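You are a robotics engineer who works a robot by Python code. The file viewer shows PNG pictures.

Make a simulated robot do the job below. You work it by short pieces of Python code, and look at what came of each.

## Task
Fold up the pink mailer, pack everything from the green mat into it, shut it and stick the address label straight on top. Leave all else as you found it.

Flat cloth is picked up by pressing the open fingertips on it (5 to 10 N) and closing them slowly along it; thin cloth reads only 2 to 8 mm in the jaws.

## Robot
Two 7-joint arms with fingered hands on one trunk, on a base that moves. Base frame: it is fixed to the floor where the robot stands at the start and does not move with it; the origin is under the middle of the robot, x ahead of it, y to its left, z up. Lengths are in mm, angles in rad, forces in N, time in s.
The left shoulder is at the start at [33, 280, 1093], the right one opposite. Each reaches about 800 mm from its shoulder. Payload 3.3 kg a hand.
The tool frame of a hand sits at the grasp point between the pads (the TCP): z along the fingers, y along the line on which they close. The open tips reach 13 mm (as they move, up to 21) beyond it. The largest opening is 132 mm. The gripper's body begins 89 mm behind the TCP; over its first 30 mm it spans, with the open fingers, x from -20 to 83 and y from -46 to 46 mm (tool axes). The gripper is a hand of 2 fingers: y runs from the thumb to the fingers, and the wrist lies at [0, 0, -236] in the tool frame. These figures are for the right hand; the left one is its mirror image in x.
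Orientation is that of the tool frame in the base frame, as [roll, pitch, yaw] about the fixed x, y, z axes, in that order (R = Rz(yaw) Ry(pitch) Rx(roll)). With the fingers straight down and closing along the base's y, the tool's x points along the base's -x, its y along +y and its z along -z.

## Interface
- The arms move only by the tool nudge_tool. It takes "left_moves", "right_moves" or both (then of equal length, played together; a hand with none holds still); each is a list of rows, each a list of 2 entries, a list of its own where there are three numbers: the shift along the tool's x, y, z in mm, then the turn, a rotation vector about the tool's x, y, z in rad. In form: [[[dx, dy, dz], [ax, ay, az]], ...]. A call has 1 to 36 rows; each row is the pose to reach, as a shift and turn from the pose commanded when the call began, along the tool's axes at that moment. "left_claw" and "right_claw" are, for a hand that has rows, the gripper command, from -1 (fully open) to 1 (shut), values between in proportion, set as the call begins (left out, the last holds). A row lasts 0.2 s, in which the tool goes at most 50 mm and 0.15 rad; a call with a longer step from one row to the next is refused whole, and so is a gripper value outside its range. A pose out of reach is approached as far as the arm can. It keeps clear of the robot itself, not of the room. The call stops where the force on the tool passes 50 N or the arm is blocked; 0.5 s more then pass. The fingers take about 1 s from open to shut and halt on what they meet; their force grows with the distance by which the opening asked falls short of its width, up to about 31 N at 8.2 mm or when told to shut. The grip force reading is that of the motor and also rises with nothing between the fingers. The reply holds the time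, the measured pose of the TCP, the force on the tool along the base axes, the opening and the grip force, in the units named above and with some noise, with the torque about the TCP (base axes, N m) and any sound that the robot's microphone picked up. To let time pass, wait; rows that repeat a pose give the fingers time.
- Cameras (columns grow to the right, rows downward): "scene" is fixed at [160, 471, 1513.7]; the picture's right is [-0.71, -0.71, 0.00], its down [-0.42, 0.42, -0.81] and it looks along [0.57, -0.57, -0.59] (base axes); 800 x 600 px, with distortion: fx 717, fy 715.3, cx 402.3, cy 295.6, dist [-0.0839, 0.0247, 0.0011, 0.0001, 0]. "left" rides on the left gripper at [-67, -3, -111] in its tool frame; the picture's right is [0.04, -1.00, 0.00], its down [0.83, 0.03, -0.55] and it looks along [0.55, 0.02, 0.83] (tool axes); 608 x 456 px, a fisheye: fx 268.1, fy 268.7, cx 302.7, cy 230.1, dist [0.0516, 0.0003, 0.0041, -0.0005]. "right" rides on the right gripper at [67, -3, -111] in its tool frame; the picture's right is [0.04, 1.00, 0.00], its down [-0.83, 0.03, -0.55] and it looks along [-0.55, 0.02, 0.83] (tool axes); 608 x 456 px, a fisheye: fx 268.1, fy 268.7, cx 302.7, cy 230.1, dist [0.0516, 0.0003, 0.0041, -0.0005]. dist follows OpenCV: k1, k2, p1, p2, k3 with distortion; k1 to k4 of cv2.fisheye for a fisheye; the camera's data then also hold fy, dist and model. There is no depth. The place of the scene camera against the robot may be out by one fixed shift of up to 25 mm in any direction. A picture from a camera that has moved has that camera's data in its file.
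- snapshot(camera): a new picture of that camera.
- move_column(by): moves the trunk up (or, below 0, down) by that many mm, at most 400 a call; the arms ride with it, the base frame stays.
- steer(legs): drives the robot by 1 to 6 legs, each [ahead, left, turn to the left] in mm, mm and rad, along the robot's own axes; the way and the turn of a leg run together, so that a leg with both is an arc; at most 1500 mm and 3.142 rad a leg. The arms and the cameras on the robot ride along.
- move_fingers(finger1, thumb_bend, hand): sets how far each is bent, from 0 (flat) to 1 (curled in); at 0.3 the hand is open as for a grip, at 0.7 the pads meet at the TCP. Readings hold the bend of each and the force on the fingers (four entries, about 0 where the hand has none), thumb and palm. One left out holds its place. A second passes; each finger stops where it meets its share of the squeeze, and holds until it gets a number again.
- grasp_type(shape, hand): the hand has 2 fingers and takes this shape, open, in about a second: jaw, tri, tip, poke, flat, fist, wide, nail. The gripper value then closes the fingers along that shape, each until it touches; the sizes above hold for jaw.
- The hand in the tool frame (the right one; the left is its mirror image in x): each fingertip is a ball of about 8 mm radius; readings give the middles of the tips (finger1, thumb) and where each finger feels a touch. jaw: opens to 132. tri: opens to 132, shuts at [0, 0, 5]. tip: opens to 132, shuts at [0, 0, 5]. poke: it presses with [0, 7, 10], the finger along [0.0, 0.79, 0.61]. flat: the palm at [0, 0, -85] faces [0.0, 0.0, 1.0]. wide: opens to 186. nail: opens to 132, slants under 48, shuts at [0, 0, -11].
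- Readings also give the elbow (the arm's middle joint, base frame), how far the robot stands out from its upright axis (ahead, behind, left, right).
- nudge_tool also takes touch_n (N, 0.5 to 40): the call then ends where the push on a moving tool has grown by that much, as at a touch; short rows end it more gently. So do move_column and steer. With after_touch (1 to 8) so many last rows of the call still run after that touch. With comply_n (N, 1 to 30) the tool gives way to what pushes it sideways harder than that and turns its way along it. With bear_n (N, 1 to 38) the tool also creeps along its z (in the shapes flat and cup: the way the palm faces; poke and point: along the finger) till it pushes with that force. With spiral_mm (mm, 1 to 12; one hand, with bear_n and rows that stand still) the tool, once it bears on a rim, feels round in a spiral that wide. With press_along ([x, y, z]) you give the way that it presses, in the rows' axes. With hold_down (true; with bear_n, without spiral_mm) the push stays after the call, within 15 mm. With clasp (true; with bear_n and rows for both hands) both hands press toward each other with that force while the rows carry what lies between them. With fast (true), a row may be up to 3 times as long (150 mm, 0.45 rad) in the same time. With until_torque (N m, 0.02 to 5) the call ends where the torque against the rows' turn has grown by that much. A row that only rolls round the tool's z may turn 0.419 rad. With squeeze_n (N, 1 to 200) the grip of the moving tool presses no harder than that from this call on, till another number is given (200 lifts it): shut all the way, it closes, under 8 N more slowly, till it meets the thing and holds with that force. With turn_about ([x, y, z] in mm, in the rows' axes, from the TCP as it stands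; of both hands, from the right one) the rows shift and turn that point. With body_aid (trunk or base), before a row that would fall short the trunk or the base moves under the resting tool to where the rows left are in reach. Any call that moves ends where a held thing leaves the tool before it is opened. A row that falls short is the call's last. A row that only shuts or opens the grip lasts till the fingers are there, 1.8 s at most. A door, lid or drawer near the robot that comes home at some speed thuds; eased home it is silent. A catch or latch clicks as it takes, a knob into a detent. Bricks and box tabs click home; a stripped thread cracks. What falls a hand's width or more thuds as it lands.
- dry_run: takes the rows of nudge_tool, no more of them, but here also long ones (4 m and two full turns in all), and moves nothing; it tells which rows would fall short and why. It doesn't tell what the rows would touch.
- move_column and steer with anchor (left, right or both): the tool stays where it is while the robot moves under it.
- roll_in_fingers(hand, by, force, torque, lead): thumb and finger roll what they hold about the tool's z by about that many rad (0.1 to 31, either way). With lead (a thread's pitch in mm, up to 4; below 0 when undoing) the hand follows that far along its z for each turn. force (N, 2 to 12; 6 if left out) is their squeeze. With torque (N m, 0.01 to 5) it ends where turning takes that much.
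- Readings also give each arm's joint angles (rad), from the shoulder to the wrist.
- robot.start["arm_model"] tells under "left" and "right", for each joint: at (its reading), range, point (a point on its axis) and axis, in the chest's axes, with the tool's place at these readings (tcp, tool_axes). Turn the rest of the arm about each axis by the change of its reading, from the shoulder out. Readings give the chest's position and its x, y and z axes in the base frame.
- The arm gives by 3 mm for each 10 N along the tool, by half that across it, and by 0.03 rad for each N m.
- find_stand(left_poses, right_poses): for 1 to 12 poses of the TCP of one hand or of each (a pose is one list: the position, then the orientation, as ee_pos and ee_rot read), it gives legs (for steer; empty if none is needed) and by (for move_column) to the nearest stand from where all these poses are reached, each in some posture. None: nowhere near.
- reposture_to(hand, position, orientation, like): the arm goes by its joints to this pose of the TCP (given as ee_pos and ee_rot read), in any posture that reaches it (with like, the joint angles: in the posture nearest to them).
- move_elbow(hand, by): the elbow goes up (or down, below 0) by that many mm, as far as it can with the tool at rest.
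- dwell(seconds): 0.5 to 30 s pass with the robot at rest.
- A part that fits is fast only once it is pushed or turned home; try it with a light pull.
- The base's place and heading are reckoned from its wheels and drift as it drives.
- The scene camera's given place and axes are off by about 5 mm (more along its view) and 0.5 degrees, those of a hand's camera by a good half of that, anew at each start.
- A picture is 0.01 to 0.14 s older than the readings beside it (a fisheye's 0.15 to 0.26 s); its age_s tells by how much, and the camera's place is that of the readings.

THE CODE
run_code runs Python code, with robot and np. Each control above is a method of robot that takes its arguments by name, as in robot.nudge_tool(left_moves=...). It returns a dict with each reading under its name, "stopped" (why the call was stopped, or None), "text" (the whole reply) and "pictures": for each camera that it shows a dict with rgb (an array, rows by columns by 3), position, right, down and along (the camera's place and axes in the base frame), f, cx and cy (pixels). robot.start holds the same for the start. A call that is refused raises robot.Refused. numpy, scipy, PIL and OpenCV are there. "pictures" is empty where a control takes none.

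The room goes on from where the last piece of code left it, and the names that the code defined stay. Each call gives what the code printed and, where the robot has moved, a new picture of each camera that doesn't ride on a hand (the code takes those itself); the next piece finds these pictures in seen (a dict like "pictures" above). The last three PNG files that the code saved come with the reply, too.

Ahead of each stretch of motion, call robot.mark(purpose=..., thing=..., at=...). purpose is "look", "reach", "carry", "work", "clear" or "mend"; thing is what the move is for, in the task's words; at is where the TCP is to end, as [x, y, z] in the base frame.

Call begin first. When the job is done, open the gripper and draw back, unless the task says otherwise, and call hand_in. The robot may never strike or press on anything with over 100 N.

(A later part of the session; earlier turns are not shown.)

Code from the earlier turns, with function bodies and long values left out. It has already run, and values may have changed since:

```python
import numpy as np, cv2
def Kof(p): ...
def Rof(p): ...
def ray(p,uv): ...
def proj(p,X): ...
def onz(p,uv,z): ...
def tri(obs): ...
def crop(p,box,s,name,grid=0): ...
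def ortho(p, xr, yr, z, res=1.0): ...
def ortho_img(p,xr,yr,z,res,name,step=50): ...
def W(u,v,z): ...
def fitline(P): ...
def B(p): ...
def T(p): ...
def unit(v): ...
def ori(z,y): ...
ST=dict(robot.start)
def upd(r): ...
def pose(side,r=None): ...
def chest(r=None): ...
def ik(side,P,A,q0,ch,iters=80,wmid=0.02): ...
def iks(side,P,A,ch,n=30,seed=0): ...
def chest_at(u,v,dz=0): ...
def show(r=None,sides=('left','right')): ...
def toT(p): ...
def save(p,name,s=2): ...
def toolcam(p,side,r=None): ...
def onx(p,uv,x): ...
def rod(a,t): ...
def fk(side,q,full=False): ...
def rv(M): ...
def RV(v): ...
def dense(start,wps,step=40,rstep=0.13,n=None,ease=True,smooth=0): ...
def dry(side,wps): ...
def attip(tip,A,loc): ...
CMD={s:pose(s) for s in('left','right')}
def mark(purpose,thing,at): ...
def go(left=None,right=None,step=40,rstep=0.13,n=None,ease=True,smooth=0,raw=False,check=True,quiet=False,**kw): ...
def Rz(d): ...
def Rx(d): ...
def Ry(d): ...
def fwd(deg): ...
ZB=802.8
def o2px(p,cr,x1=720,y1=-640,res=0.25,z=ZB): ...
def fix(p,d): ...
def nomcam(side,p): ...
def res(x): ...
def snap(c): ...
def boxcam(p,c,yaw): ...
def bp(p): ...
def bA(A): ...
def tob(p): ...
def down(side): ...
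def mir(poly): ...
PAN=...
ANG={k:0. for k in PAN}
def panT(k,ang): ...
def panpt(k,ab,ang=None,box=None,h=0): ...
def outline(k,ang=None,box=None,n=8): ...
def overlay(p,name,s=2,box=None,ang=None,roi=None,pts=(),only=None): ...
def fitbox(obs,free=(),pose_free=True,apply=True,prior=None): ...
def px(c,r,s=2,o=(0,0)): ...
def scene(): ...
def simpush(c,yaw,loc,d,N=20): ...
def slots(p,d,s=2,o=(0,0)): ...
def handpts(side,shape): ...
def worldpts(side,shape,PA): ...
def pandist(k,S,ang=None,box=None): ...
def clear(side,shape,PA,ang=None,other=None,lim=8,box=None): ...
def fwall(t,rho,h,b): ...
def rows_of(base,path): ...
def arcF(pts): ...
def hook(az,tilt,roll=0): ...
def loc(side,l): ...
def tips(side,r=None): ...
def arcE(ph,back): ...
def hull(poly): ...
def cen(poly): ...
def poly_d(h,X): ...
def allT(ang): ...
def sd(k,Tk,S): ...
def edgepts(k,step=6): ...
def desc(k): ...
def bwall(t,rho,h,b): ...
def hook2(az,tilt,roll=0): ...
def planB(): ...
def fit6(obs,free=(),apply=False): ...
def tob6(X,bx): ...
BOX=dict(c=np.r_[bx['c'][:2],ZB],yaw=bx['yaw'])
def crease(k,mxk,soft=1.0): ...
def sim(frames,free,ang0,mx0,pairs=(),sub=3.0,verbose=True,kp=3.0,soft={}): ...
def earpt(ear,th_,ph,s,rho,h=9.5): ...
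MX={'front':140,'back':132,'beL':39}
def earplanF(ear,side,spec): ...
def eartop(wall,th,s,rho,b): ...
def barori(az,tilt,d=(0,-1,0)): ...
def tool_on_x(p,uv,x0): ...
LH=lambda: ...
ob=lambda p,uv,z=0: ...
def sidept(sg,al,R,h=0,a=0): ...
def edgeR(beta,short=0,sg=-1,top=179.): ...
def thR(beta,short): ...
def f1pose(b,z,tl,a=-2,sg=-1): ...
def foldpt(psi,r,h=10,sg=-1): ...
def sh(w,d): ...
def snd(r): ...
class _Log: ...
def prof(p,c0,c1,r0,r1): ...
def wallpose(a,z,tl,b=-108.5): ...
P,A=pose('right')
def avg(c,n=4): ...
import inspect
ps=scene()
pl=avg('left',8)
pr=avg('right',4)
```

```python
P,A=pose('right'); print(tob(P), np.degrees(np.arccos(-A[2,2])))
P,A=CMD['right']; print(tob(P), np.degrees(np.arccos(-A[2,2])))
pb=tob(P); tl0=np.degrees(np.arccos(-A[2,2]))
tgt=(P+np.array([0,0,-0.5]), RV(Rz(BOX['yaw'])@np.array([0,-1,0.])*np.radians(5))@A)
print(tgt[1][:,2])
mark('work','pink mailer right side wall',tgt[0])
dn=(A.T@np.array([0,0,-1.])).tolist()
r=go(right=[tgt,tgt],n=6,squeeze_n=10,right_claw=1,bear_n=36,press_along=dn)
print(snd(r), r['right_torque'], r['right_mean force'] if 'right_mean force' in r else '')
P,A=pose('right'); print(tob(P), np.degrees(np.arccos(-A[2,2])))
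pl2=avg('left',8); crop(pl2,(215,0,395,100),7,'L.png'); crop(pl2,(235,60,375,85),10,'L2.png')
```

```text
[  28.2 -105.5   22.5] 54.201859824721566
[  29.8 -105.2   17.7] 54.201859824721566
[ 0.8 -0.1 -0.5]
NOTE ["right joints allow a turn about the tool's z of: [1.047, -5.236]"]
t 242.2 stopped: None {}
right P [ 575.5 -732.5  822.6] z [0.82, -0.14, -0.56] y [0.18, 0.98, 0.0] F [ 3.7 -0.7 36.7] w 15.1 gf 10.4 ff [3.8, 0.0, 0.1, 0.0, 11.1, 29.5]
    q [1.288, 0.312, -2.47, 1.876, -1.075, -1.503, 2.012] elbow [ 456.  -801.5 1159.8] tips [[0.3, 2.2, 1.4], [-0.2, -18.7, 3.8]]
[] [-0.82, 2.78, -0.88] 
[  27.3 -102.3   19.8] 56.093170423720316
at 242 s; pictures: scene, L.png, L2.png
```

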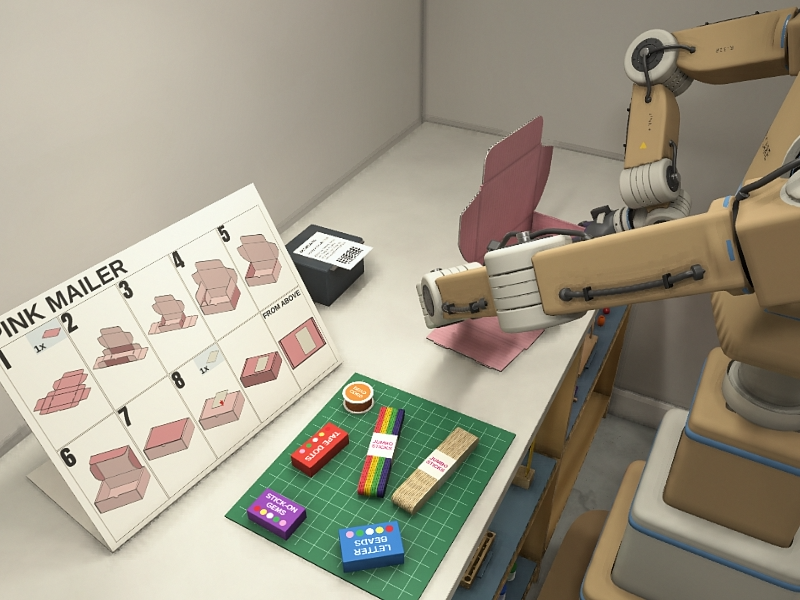

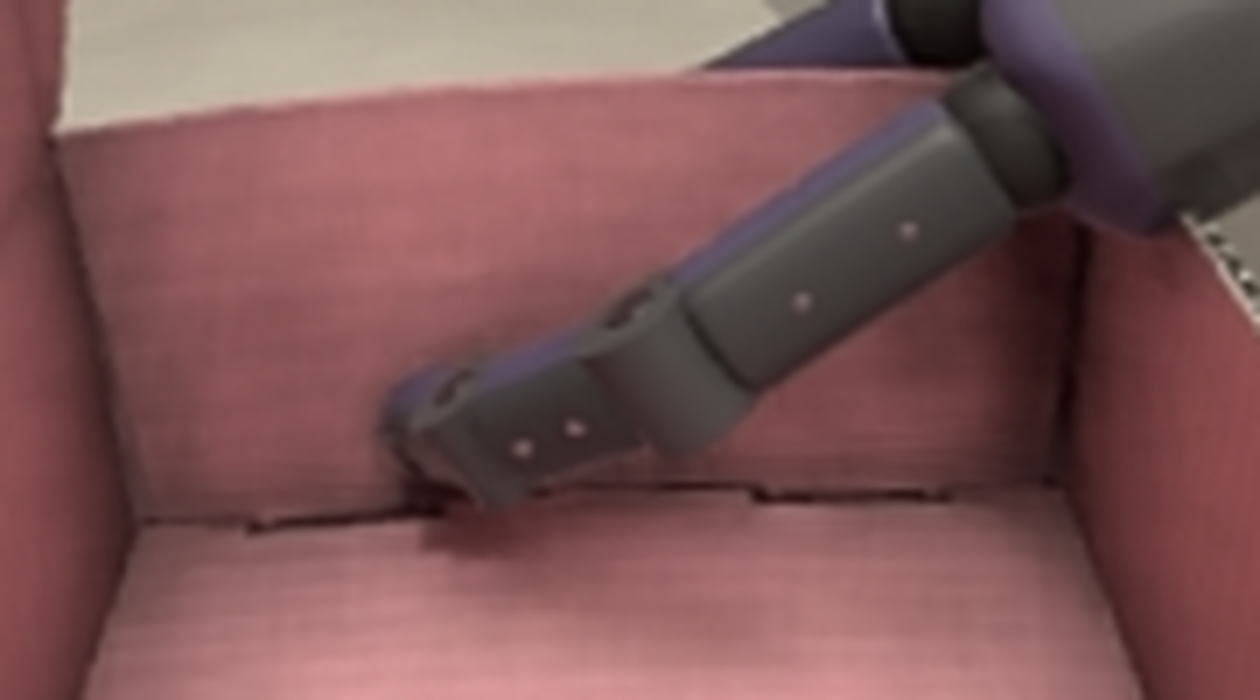

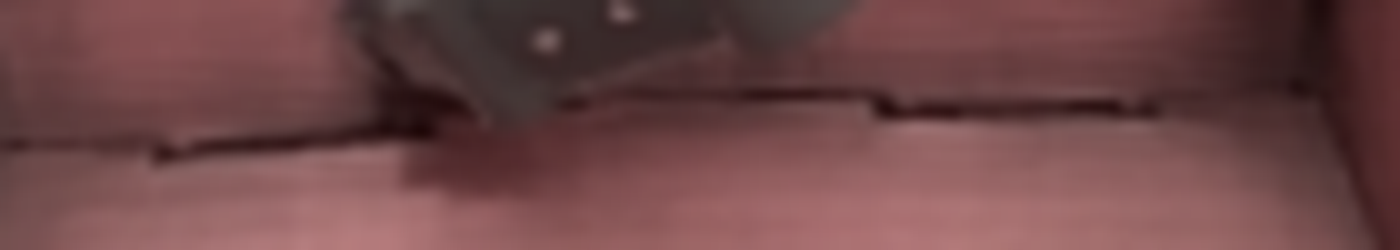

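```python
pr2=avg('right',4); save(pr2,'R.png',2)
def edge_rows(p,c0,c1):
    g=p['rgb'].astype(float)[:,c0:c1].mean(1)
    s=g[:,1]; 
    d=-np.diff(s[5:25]); i=np.argmax(d); w=np.maximum(d[i-2:i+3],0); top=5+i+0.5+(w*np.arange(-2,3)).sum()/w.sum()
    r_=g[64:80,0]; base=np.linspace(r_[:2].mean(),r_[-2:].mean(),16); dk=np.maximum(base-r_,0)/base
    i=np.argmax(dk); w=dk[i-2:i+3]; return round(top,2), round(64+i+(w*np.arange(-2,3)).sum()/w.sum(),2), round(w.sum(),2)
for c in [(256,266),(310,320),(327,337),(352,362)]:
    print(c,edge_rows(pl,*c),edge_rows(pl2,*c))
for q in [(170,385),(195,383),(150,392),(110,420)]:
    print(q, ob(pr,q,68))
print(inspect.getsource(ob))
show()
```

```text
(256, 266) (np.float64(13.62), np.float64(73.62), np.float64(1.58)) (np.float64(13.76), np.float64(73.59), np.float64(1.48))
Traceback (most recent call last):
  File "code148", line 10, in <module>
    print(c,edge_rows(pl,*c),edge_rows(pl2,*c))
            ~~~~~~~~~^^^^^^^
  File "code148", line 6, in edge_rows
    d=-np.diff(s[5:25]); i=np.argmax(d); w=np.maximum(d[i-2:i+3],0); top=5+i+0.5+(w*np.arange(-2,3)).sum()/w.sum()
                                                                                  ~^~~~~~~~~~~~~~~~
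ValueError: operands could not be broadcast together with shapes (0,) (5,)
at 242 s; pictures: R.png
```

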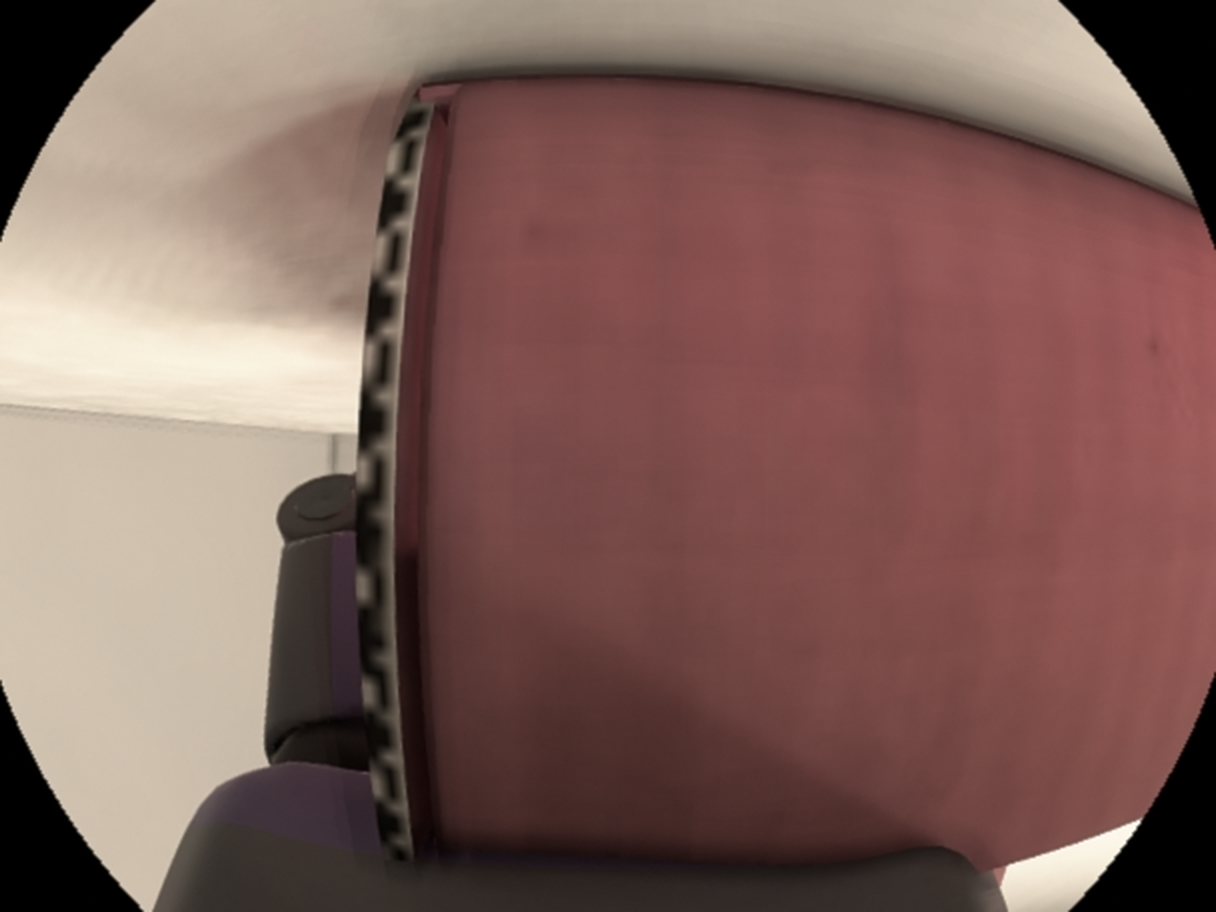

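```python
an=dict(ANG); an['front']=91; an['back']=91
overlay(pr2,'R.png',2,ang=an,only=['front','outR','topR','base'])
overlay(pl2,'L.png',6,ang=an,only=['front','back','inR','topR','base'],roi=(210,0,410,110))
overlay(pl2,'L2.png',2,ang=an,only=['front','back','inR','topR','base'])
print(BOX); print(PAN)
```

```text
{'c': array([ 565. , -627.1,  802.8]), 'yaw': np.float64(-9.231671835520585)}
{'base': (None, None, [(-73.5, -111.5), (-73.5, 111.5), (73.5, 111.5), (73.5, -111.5)]), 'front': ('base', ((-73.5, 0), (0, 1)), [(-73.5, -109), (-138, -109), (-138, -11), (-130, -8), (-127, 0), (-130, 8), (-138, 11), (-138, 109), (-73.5, 109)]), 'back': ('base', ((73.5, 0), (0, -1)), [(73.5, -109), (138.5, -109), (138.5, 109), (73.5, 109)]), 'lid': ('back', ((138.5, 0), (0, -1)), [(138.5, -102), (281.5, -102), (281.5, 102), (138.5, 102)]), 'tuck': ('lid', ((281.5, 0), (0, -1)), [(281.5, -96), (325, -96), (337, -90), (342, -78), (342, 78), (337, 90), (325, 96), (281.5, 96)]), 'feL': ('front', ((0, 109), (1, 0)), [(-76, 109), (-76, 178), (-120, 178), (-133, 153), (-136, 109)]), 'beL': ('back', ((0, 109), (1, 0)), [(76, 109), (76, 178), (120, 178), (133, 153), (136, 109)]), 'outL': ('base', ((0, 111.5), (1, 0)), [(-75, 111.5), (-75, 178), (75, 178), (75, 111.5)]), 'topL': ('outL', ((0, 178), (1, 0)), [(-71, 178), (-71, 184), (71, 184), (71, 178)]), 'inL': ('topL', ((0, 184), (1, 0)), [(-71, 184), (-68, 247), (-54, 247), (-52, 249.5), (-27, 249.5), (-25, 247), (25, 247), (27, 249.5), (52, 249.5), (54, 247), (68, 247), (71, 184)]), 'dustL': ('lid', ((0, 102), (1, 0)), [(140, 102), (146, 118), (158, 132), (178, 146), (200, 157), (256, 157), (274, 102)]), 'feR': ('front', ((0, -109), (-1, 0)), [(-76, -109), (-76, -178), (-120, -178), (-133, -153), (-136, -109)]), 'beR': ('back', ((0, -109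), (-1, 0)), [(76, -109), (76, -178), (120, -178), (133, -153), (136, -109)]), 'outR': ('base', ((0, -111.5), (-1, 0)), [(-75, -111.5), (-75, -178), (75, -178), (75, -111.5)]), 'topR': ('outR', ((0, -178), (-1, 0)), [(-71, -178), (-71, -184), (71, -184), (71, -178)]), 'inR': ('topR', ((0, -184), (-1, 0)), [(-71, -184), (-68, -247), (-54, -247), (-52, -249.5), (-27, -249.5), (-25, -247), (25, -247), (27, -249.5), (52, -249.5), (54, -247), (68, -247), (71, -184)]), 'dustR': ('lid', ((0, -102), (-1, 0)), [(140, -102), (146, -118), (158, -132), (178, -146), (200, -157), (256, -157), (274, -102)])}
at 242 s; pictures: R.png, L.png, L2.png
```

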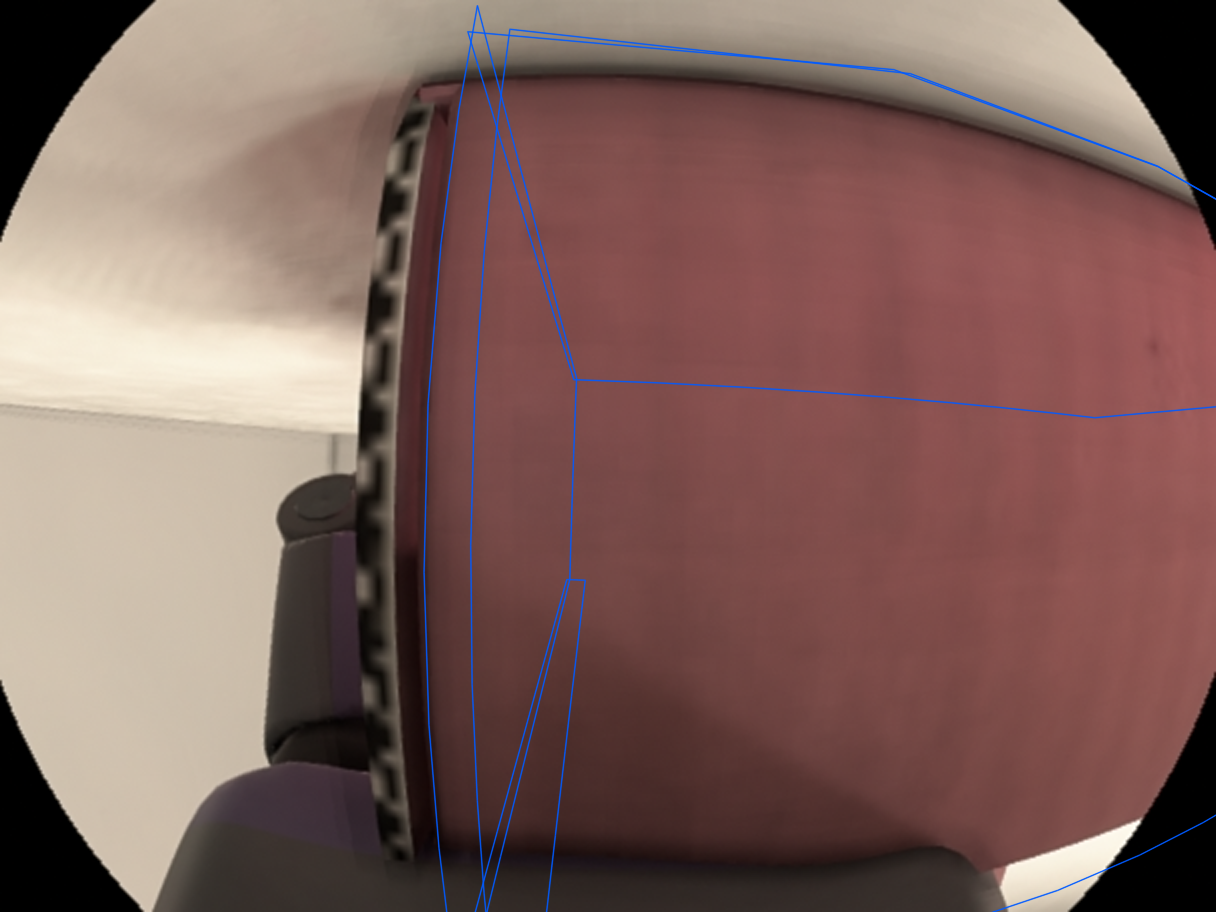

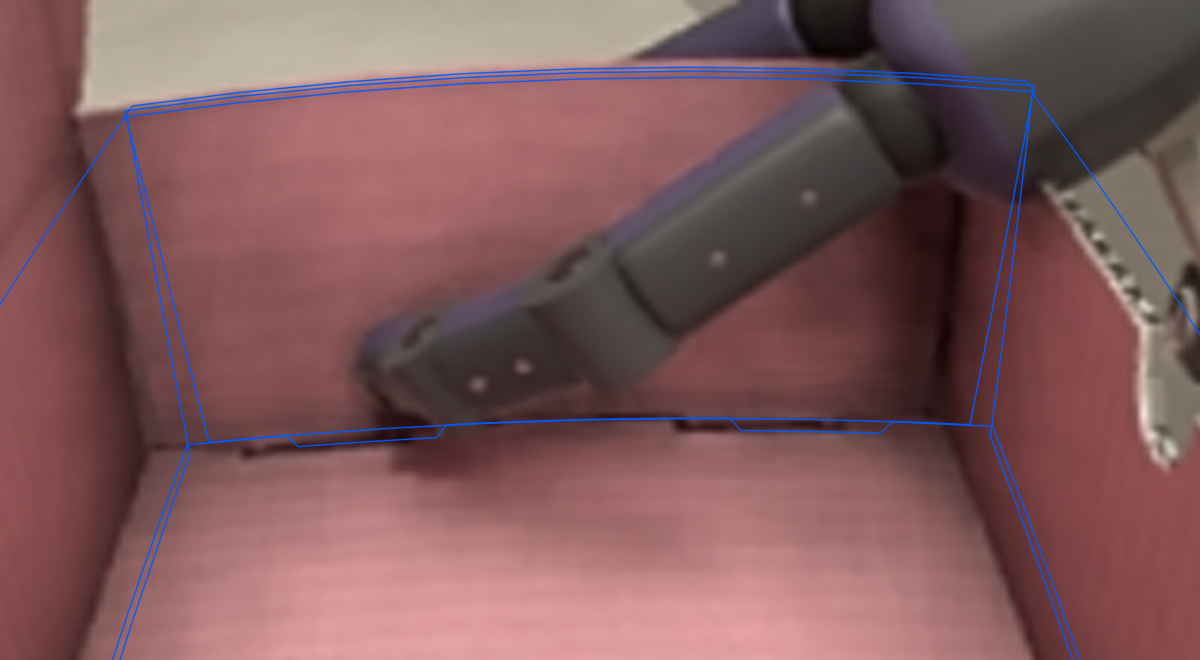

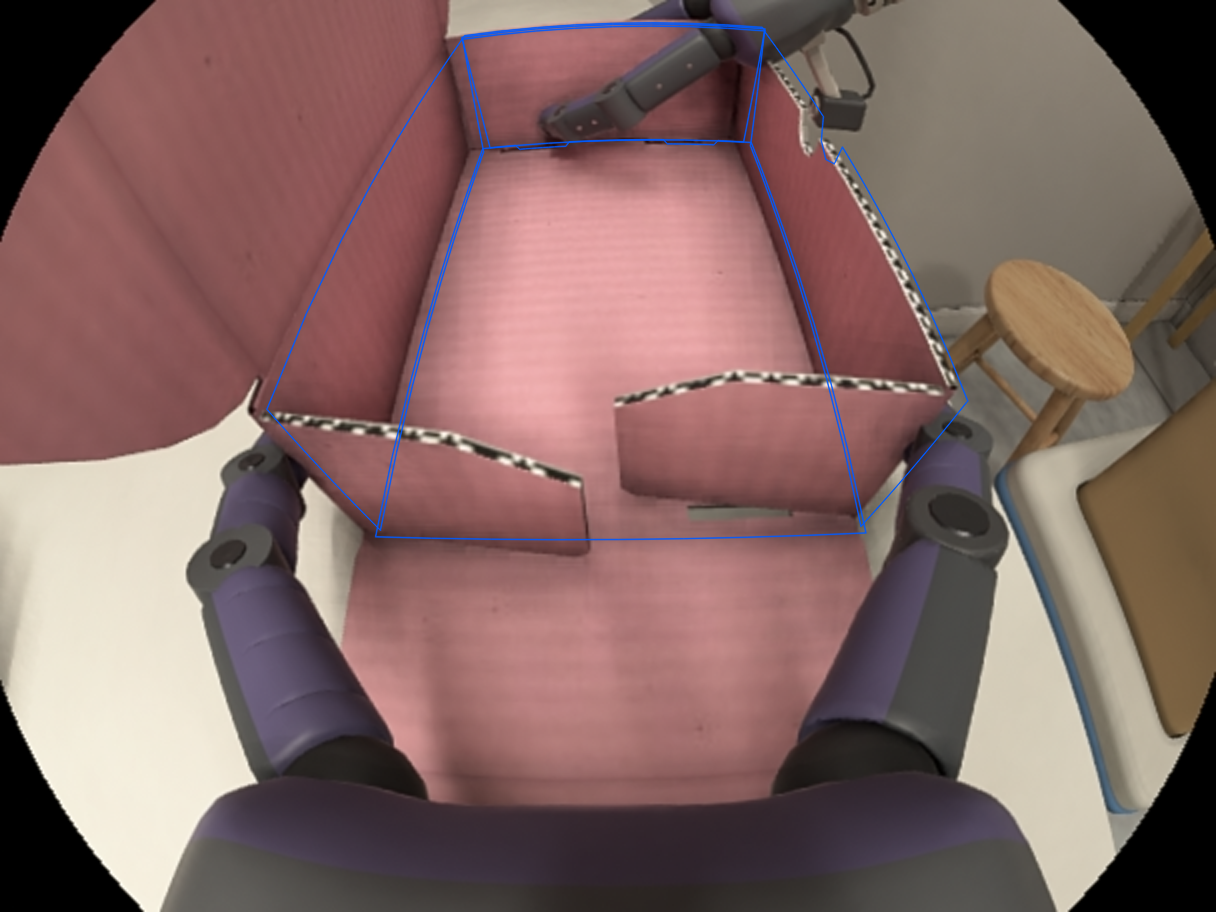

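```python
obs=[(pl2,'base',(54,-103.3),(250.2,75.2)),(pl2,'base',(24,-103.3),(278.2,73.0)),(pl2,'base',(-24,-103.3),(322.0,71.2)),(pl2,'base',(-54,-103.3),(350.6,71.0)),
(pl2,'base',(-24,107.7),(343.6,259.5)),(pl2,'base',(-54,107.7),(395,257.6)),(pr2,'base',(-73.5,-111.5),(210,43))]
fitbox(obs,apply=True)
overlay(pr2,'R.png',2,ang=an,only=['front','outR','topR','base'])
overlay(pl2,'L.png',6,ang=an,only=['front','back','inR','topR','base'],roi=(210,0,410,110))
P,A=pose('right'); print(tob(P),tob(pr2['position']), Rz(BOX['yaw']).T@A)
for q in [(-72.5,-105,64),(-75,-112,67),(-71,-106,68.5)]:
    print(q, A.T@(bp(q)-P))
```

```text
fit [ 568.8 -631.3  802.8] -8.54 {} res [ 2.  -0.6  1.5 -0.5  2.7 -0.2  2.   0.2  1.1 -3.5 -0.3 -3.2  1.8  1.4]
[ 21.7 -99.   19.8] [-106.1  -97.3   26.7] [[-0.6  0.   0.8]
 [ 0.   1.  -0. ]
 [-0.8  0.  -0.6]]
(-72.5, -105, 64) [  15.7   -8.5 -102.6]
(-75, -112, 67) [  14.5  -15.6 -106.2]
(-71, -106, 68.5) [  11.1   -9.4 -103.9]
at 242 s; pictures: R.png, L.png
```

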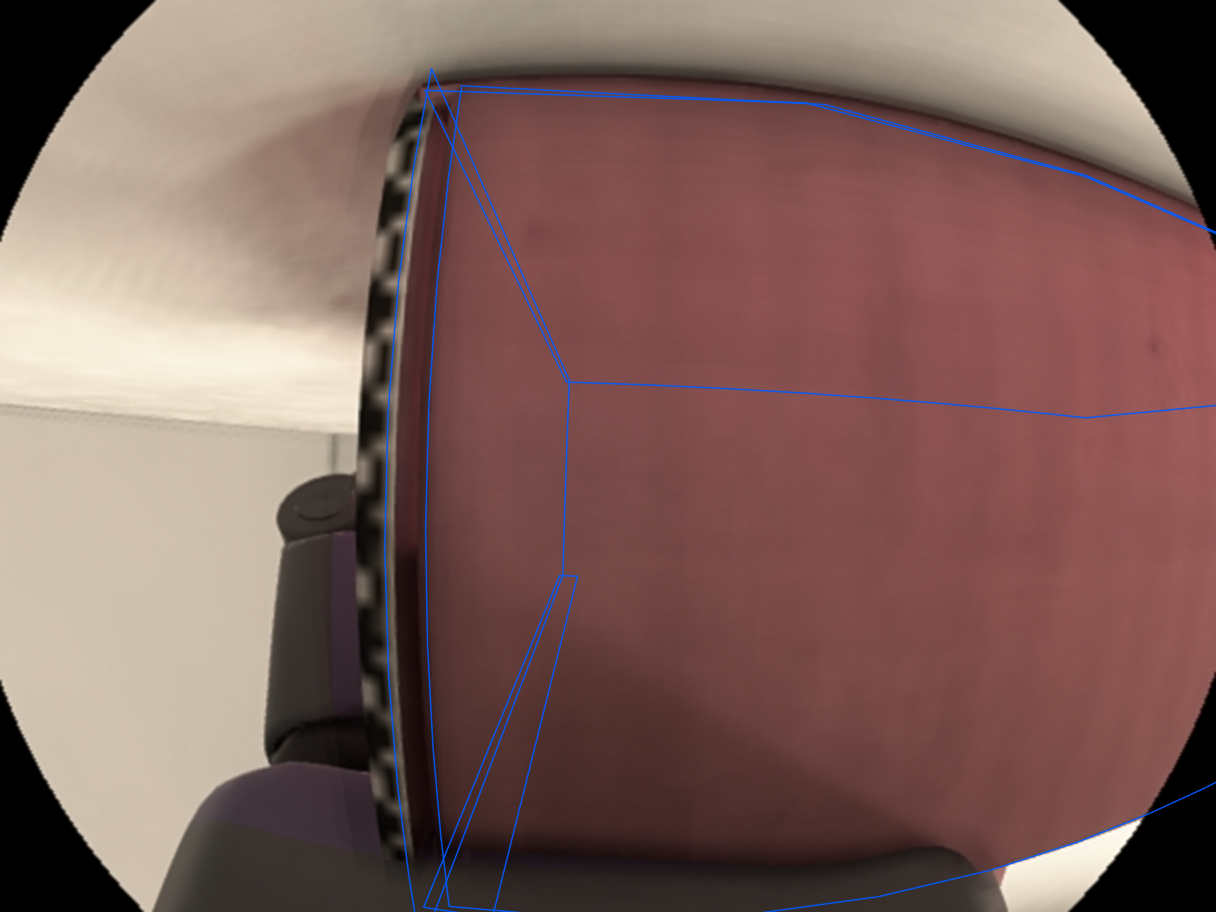

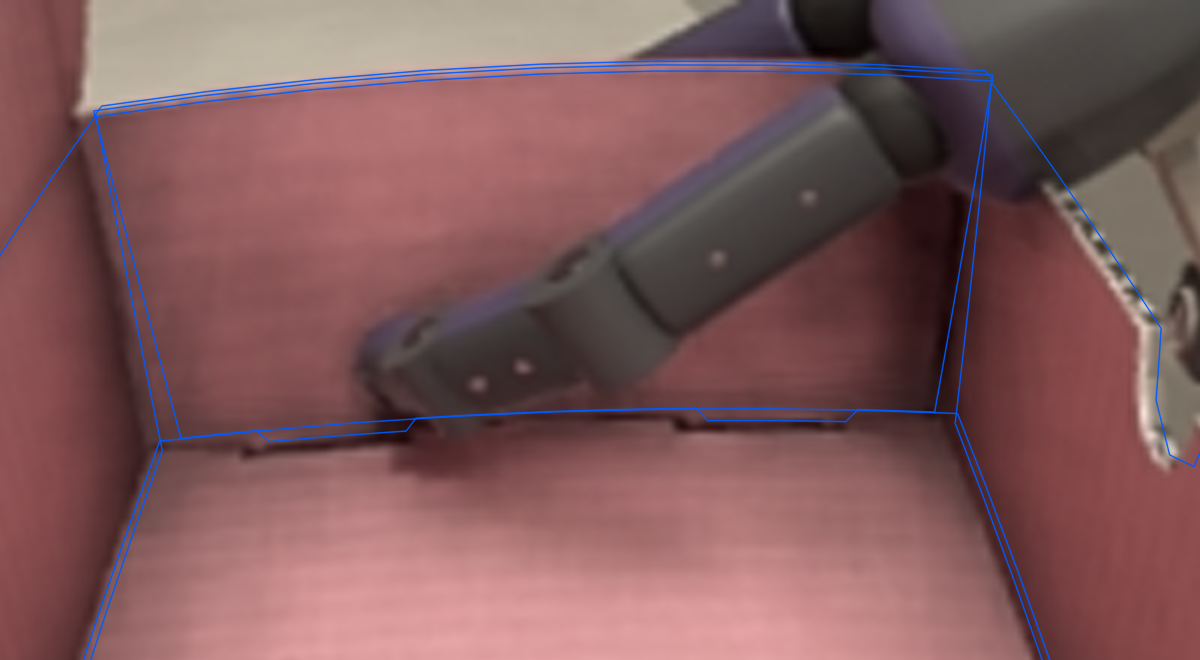

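```python
w1=wallpose(23,25,49,b=-102); w2=wallpose(41,26,48,b=-102.5)
mark('mend','pink mailer right side wall',w2[0])
print(dry(right=[w1,w2]) if 'dry' in globals() else '')
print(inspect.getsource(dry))
```

```text
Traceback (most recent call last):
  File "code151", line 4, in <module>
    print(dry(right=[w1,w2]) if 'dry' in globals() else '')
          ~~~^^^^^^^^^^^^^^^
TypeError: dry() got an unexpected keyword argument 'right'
at 242 s; pictures: none, as the robot has not moved
```

```python
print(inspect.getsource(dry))
r=go(right=[w1,w2],n=7,right_claw=1-2*21/132,squeeze_n=10)
P,A=pose('right'); print(tob(P), np.degrees(np.arccos(-A[2,2])))
pl3=avg('left',6); crop(pl3,(215,0,445,100),5,'L.png'); pr3=avg('right',2); save(pr3,'R.png',2)
```

```text
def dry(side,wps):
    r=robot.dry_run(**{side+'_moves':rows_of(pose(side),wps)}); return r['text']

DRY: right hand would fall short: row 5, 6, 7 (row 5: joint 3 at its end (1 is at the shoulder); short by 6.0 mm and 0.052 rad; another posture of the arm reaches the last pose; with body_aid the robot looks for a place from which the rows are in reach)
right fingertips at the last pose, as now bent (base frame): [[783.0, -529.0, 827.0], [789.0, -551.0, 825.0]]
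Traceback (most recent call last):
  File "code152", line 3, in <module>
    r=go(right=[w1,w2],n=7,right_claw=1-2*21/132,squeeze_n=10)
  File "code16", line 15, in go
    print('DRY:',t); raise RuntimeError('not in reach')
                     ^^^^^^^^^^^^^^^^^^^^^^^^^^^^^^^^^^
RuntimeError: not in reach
at 242 s; pictures: scene
```

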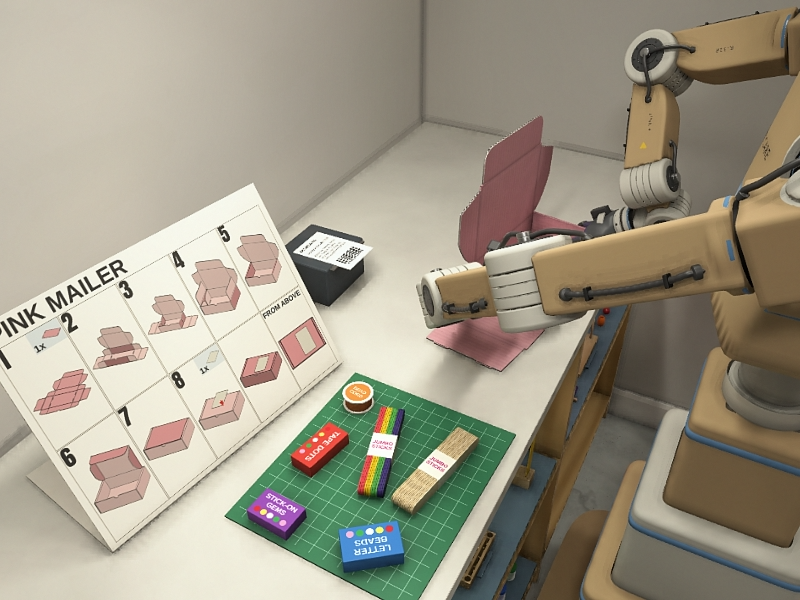

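```python
w1=wallpose(23,25,51,b=-102)
r=go(right=[w1],n=3,quiet=True)
r=upd(robot.move_elbow(hand='right',by=-35)); print(snd(r)); show(sides=['right'])
r=go(right=[w2],n=4,right_claw=1-2*21/132,squeeze_n=10)
P,A=pose('right'); print(tob(P), np.degrees(np.arccos(-A[2,2])))
pl3=avg('left',6); crop(pl3,(215,0,445,100),5,'L.png'); pr3=avg('right',2); save(pr3,'R.png',2)
```

```text
NOTE ["right joints allow a turn about the tool's z of: [0.698, -5.411]"]
[]
t 243.9 stopped: None {}
right P [ 573.9 -736.8  824.5] z [0.8, -0.12, -0.58] y [0.14, 0.99, -0.0] F [1.8 2.7 1.7] w 10.7 gf 9.9 ff [5.6, 0.1, 0.0, 0.0, 7.5, 6.7]
    q [1.299, 0.229, -2.524, 1.888, -1.401, -1.459, 2.391] elbow [ 458.1 -777.1 1157.8] tips [[0.3, 4.6, 2.3], [-0.3, -16.7, 4.7]]
DRY: right hand would fall short: row 1, 2, 3, 4 (row 1: joint 3 at its end (1 is at the shoulder); short by 3.0 mm and 0.017 rad; another posture of the arm reaches the last pose; with body_aid the robot looks for a place from which the rows are in reach)
right fingertips at the last pose, as now bent (base frame): [[784.0, -528.0, 827.0], [790.0, -549.0, 825.0]]
Traceback (most recent call last):
  File "code153", line 5, in <module>
    r=go(right=[w2],n=4,right_claw=1-2*21/132,squeeze_n=10)
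  File "code16", line 15, in go
    print('DRY:',t); raise RuntimeError('not in reach')
                     ^^^^^^^^^^^^^^^^^^^^^^^^^^^^^^^^^^
RuntimeError: not in reach
at 244 s; pictures: scene
```

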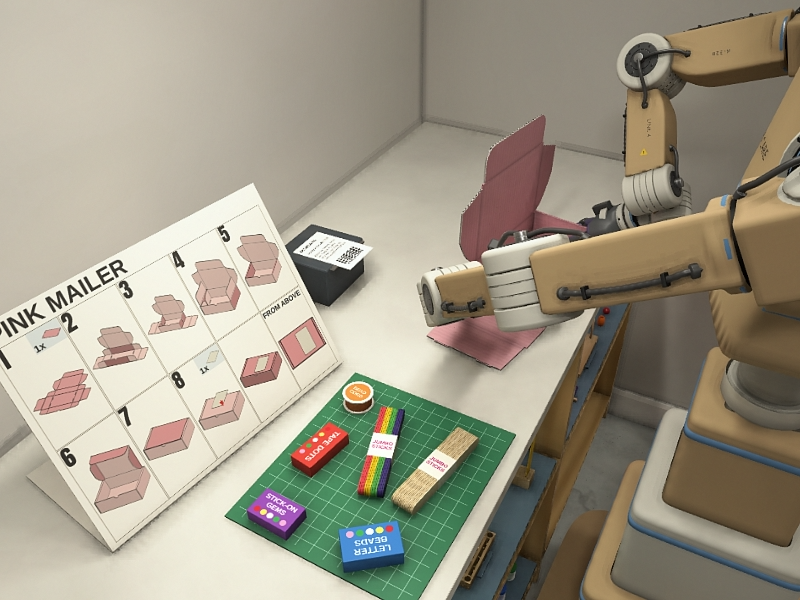

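```python
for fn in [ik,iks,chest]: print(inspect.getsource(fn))
am=robot.start['arm_model']['right']
print(am if not isinstance(am,dict) else {k:am[k] for k in am})
pl3=avg('left',6); save(pl3,'L.png',2); pr3=avg('right',2); save(pr3,'R.png',2)
print(ST['text'])
```

```text
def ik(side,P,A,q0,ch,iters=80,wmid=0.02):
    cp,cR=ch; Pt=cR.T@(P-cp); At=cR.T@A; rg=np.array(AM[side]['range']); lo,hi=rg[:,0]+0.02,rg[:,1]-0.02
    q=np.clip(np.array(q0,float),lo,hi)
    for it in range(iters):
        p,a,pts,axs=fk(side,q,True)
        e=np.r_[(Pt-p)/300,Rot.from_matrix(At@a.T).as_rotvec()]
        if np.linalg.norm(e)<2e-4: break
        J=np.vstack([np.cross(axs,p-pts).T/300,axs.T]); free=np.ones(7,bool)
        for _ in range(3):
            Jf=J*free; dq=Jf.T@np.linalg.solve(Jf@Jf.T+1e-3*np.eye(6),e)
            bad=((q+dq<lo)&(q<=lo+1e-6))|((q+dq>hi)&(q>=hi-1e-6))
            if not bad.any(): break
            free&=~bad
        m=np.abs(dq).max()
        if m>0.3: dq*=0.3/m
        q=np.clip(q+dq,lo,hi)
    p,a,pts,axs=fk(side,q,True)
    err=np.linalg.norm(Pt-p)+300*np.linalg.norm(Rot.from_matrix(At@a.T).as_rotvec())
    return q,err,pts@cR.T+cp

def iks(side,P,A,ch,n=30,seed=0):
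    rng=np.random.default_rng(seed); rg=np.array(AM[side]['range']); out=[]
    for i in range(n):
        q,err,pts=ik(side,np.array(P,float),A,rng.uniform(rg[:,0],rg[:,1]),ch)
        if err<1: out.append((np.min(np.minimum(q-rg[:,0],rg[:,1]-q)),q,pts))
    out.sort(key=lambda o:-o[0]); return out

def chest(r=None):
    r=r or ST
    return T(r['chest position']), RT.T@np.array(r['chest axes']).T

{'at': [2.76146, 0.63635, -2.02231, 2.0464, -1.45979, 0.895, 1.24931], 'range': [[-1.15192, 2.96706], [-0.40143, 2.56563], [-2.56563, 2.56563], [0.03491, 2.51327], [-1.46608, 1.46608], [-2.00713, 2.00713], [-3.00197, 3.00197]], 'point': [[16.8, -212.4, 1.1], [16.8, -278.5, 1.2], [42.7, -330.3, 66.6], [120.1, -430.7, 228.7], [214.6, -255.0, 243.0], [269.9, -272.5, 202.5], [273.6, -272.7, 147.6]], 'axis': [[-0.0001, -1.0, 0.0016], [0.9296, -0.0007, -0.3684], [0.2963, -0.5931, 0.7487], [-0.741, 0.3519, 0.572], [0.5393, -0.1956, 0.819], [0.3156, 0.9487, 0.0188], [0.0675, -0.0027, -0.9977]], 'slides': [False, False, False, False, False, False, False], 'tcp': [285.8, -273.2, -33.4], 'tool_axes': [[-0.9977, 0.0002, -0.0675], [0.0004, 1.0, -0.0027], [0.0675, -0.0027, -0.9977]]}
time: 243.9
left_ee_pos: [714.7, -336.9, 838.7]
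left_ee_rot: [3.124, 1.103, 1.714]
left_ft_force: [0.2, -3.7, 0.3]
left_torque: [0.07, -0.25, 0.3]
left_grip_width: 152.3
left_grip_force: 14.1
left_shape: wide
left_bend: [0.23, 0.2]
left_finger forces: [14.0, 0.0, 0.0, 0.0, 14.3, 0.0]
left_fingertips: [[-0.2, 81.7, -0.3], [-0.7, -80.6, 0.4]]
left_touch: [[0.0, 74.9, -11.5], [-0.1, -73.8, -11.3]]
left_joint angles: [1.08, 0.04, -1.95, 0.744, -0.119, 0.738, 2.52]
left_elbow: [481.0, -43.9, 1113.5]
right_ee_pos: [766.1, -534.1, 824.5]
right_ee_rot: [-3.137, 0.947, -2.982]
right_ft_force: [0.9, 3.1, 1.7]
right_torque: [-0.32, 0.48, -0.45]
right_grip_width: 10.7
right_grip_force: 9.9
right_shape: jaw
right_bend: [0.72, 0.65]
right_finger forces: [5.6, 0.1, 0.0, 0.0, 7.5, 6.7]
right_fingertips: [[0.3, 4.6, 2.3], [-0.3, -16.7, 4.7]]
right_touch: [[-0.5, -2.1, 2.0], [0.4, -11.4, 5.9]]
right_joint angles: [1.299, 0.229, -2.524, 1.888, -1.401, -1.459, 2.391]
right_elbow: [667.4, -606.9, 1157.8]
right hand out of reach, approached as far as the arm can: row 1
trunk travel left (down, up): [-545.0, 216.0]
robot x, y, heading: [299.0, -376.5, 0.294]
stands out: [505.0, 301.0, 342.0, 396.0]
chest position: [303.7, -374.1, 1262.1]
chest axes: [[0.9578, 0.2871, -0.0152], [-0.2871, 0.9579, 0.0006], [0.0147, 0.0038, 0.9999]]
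at 244 s; pictures: L.png, R.png
```

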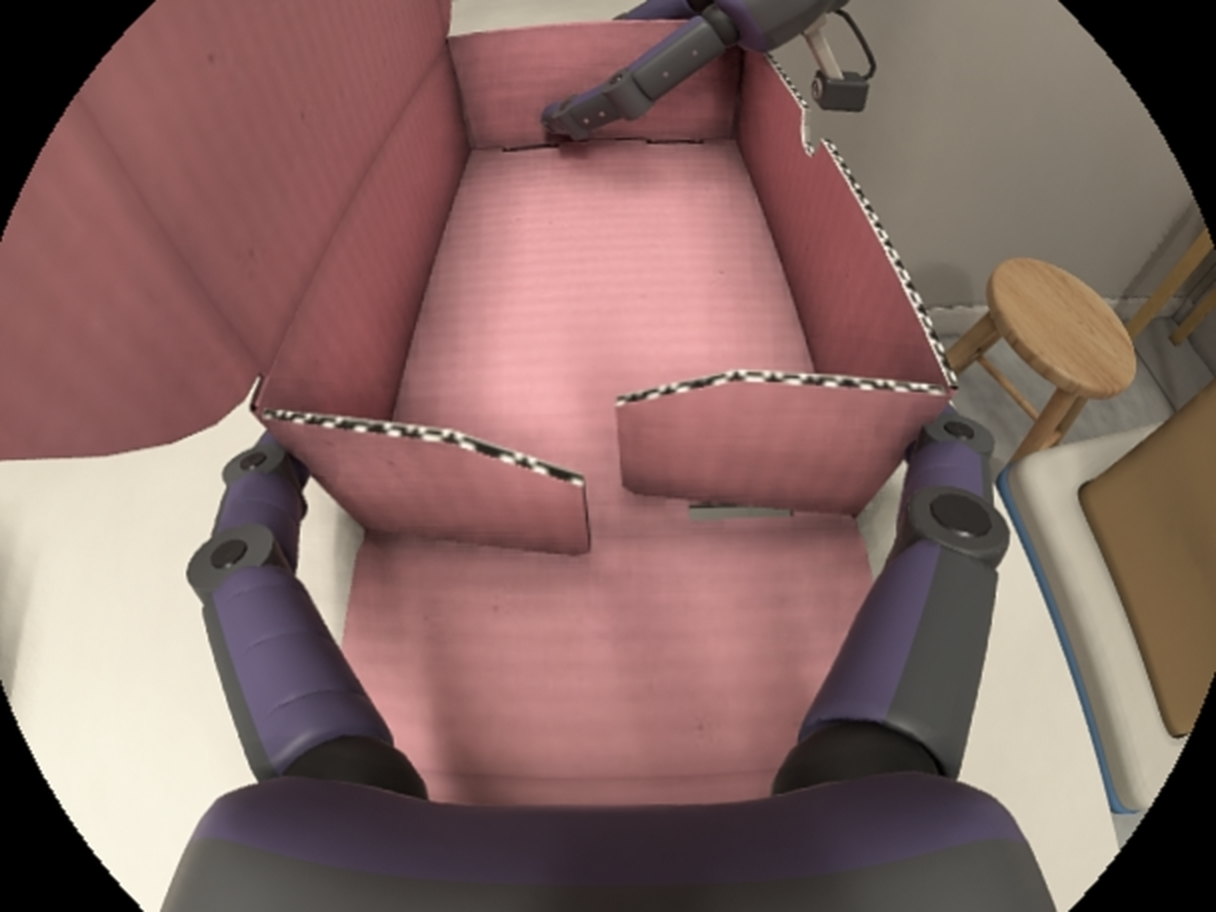

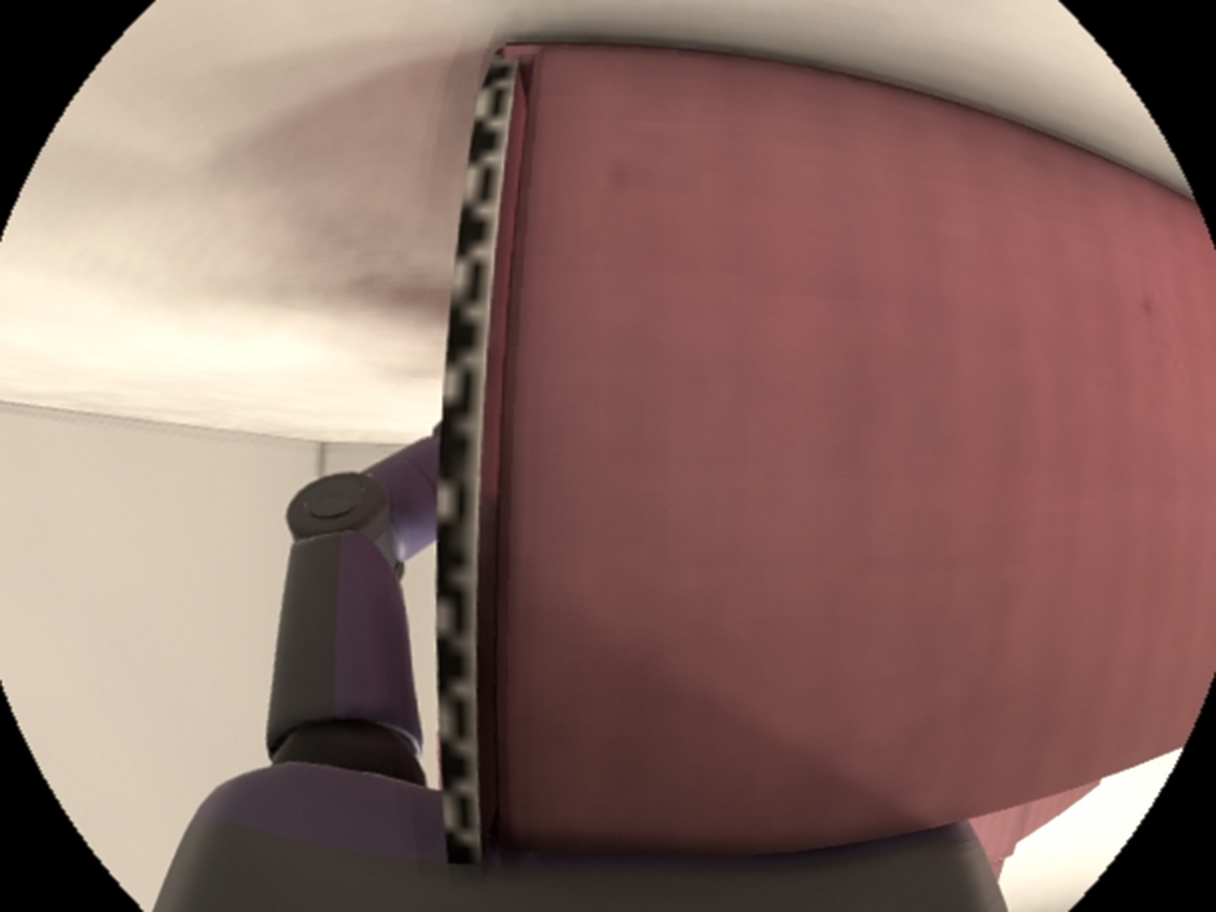

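```python
ch=chest(); q0=np.array(ST['right_joint angles'])
P,A=pose('right'); q,err,pts=ik('right',P,A,q0,ch); print(np.round(q,2),err)
for (a,z,tl) in [(41,26,48),(41,22,52),(41,26,55),(41,30,58),(41,35,62),(41,40,65)]:
    Pp,Ap=wallpose(a,z,tl,b=-102.5)
    q,err,pts=ik('right',Pp,Ap,q0,ch); print((a,z,tl),np.round(q,2),round(err,1))
Pp,Ap=wallpose(41,22,52,b=-102.5)
res=iks('right',Pp,Ap,ch,n=80)
res.sort(key=lambda o:o[1][1])
for m,q,pts in res: print(round(m,2),np.round(q,2).tolist(),np.round(pts[3]))
```

```text
[ 1.3  0.2 -2.5  1.9 -1.3 -1.4  2.3] 3.5226299020628
(41, 26, 48) [ 1.4  0.6 -2.5  2.   0.  -1.2  0.8] 0.0
(41, 22, 52) [ 1.4  0.4 -2.5  1.9 -0.5 -1.4  1.4] 17.0
(41, 26, 55) [ 1.4  0.2 -2.5  1.9 -1.2 -1.4  2.2] 16.3
(41, 30, 58) [ 1.3  0.2 -2.5  1.8 -1.3 -1.5  2.3] 4.8
(41, 35, 62) [ 1.2  0.3 -2.4  1.8 -1.4 -1.6  2.3] 0.0
(41, 40, 65) [ 1.1  0.4 -2.3  1.8 -1.4 -1.7  2.2] 0.1
0.02 [-0.23, -0.38, 0.23, 1.94, 0.05, -0.71, -1.95] [ 155. -624.  991.]
0.02 [-0.23, -0.38, 0.23, 1.94, 0.05, -0.71, -1.95] [ 155. -624.  991.]
0.02 [-0.23, -0.38, 0.23, 1.94, 0.05, -0.71, -1.95] [ 155. -624.  991.]
0.03 [-0.23, -0.37, 0.23, 1.94, 0.05, -0.71, -1.95] [ 155. -625.  991.]
0.04 [-0.24, -0.36, 0.21, 1.94, 0.06, -0.71, -1.94] [ 154. -628.  990.]
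0.07 [-0.24, -0.33, 0.18, 1.94, 0.08, -0.71, -1.92] [ 151. -635.  988.]
0.27 [-0.27, -0.13, -0.01, 1.94, 0.23, -0.73, -1.76] [ 142. -687.  978.]
0.36 [-0.26, -0.04, -0.1, 1.93, 0.3, -0.74, -1.68] [ 142. -711.  975.]
0.41 [-0.26, 0.01, -0.15, 1.93, 0.33, -0.74, -1.64] [ 143. -725.  975.]
0.53 [-0.24, 0.13, -0.27, 1.93, 0.41, -0.76, -1.54] [ 148. -757.  976.]
0.59 [-0.22, 0.21, -0.34, 1.93, 0.47, -0.78, -1.48] [ 154. -776.  978.]
0.59 [-0.21, 0.23, -0.37, 1.93, 0.48, -0.78, -1.46] [ 156. -782.  978.]
0.59 [-0.15, 0.38, -0.54, 1.92, 0.59, -0.82, -1.33] [ 173. -820.  987.]
0.6 [0.01, 0.58, -0.85, 1.91, 0.73, -0.88, -1.12] [ 211. -868. 1008.]
0.02 [1.21, 0.63, -2.55, 1.9, 0.83, -1.26, 0.08] [ 412. -887. 1153.]
0.03 [1.21, 0.63, -2.54, 1.9, 0.83, -1.26, 0.07] [ 411. -887. 1152.]
0.19 [1.08, 0.7, -2.37, 1.89, 0.92, -1.21, -0.15] [ 389. -900. 1131.]
0.61 [0.19, 0.7, -1.14, 1.9, 0.83, -0.95, -0.95] [ 246. -895. 1030.]
0.25 [1.04, 0.72, -2.31, 1.89, 0.94, -1.2, -0.21] [ 382. -903. 1125.]
0.25 [1.03, 0.72, -2.31, 1.89, 0.94, -1.2, -0.21] [ 381. -903. 1125.]
0.29 [1.01, 0.73, -2.28, 1.89, 0.95, -1.19, -0.24] [ 377. -905. 1122.]
0.31 [0.99, 0.73, -2.26, 1.89, 0.95, -1.18, -0.26] [ 374. -906. 1119.]
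0.32 [0.98, 0.73, -2.24, 1.89, 0.95, -1.18, -0.27] [ 373. -906. 1118.]
0.38 [0.94, 0.75, -2.18, 1.89, 0.96, -1.17, -0.32] [ 366. -908. 1112.]
0.57 [0.36, 0.76, -1.39, 1.89, 0.89, -1.0, -0.81] [ 276. -907. 1049.]
0.51 [0.7, 0.79, -1.85, 1.89, 0.96, -1.09, -0.55] [ 328. -915. 1084.]
0.51 [0.68, 0.79, -1.83, 1.89, 0.96, -1.09, -0.57] [ 326. -915. 1083.]
at 244 s; pictures: none, as the robot has not moved
```

```python
def ok(side,wps,n=None,frm=None):
    st=frm or CMD[side]
    p=dense(st,wps,40,0.13,n,True,0)
    t=robot.dry_run(**{side+'_moves':rows_of(st,p)})['text']
    return 'OK' if 'every row is in reach' in t else t.split('\n')[0][22:130]
CMD['right']=pose('right')
P,A=pose('right'); print(tob(P), np.degrees(np.arccos(-A[2,2])))
for a in (22,41):
  for z in (25,35,42,50):
    print(a,z,[(tl,ok('right',[wallpose(a,z,tl,b=-102.5)],n=6)[:2]) for tl in (40,45,50,54,57,60,63,66,70)])
```

```text
[  20.7 -103.5   21.7] 54.25953805231149
22 25 [(40, 'sh'), (45, 'sh'), (50, 'sh'), (54, 'OK'), (57, 'OK'), (60, 'OK'), (63, 'OK'), (66, 'OK'), (70, 'OK')]
22 35 [(40, 'sh'), (45, 'sh'), (50, 'sh'), (54, 'OK'), (57, 'OK'), (60, 'OK'), (63, 'OK'), (66, 'OK'), (70, 'OK')]
22 42 [(40, 'sh'), (45, 'sh'), (50, 'sh'), (54, 'OK'), (57, 'OK'), (60, 'OK'), (63, 'OK'), (66, 'OK'), (70, 'OK')]
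22 50 [(40, 'sh'), (45, 'sh'), (50, 'sh'), (54, 'OK'), (57, 'OK'), (60, 'OK'), (63, 'OK'), (66, 'OK'), (70, 'OK')]
41 25 [(40, 'sh'), (45, 'sh'), (50, 'sh'), (54, 'sh'), (57, 'sh'), (60, 'OK'), (63, 'OK'), (66, 'OK'), (70, 'OK')]
41 35 [(40, 'sh'), (45, 'sh'), (50, 'sh'), (54, 'sh'), (57, 'sh'), (60, 'OK'), (63, 'OK'), (66, 'OK'), (70, 'OK')]
41 42 [(40, 'sh'), (45, 'sh'), (50, 'sh'), (54, 'sh'), (57, 'OK'), (60, 'OK'), (63, 'OK'), (66, 'OK'), (70, 'OK')]
41 50 [(40, 'sh'), (45, 'sh'), (50, 'sh'), (54, 'sh'), (57, 'OK'), (60, 'OK'), (63, 'OK'), (66, 'OK'), (70, 'OK')]
at 244 s; pictures: scene
```

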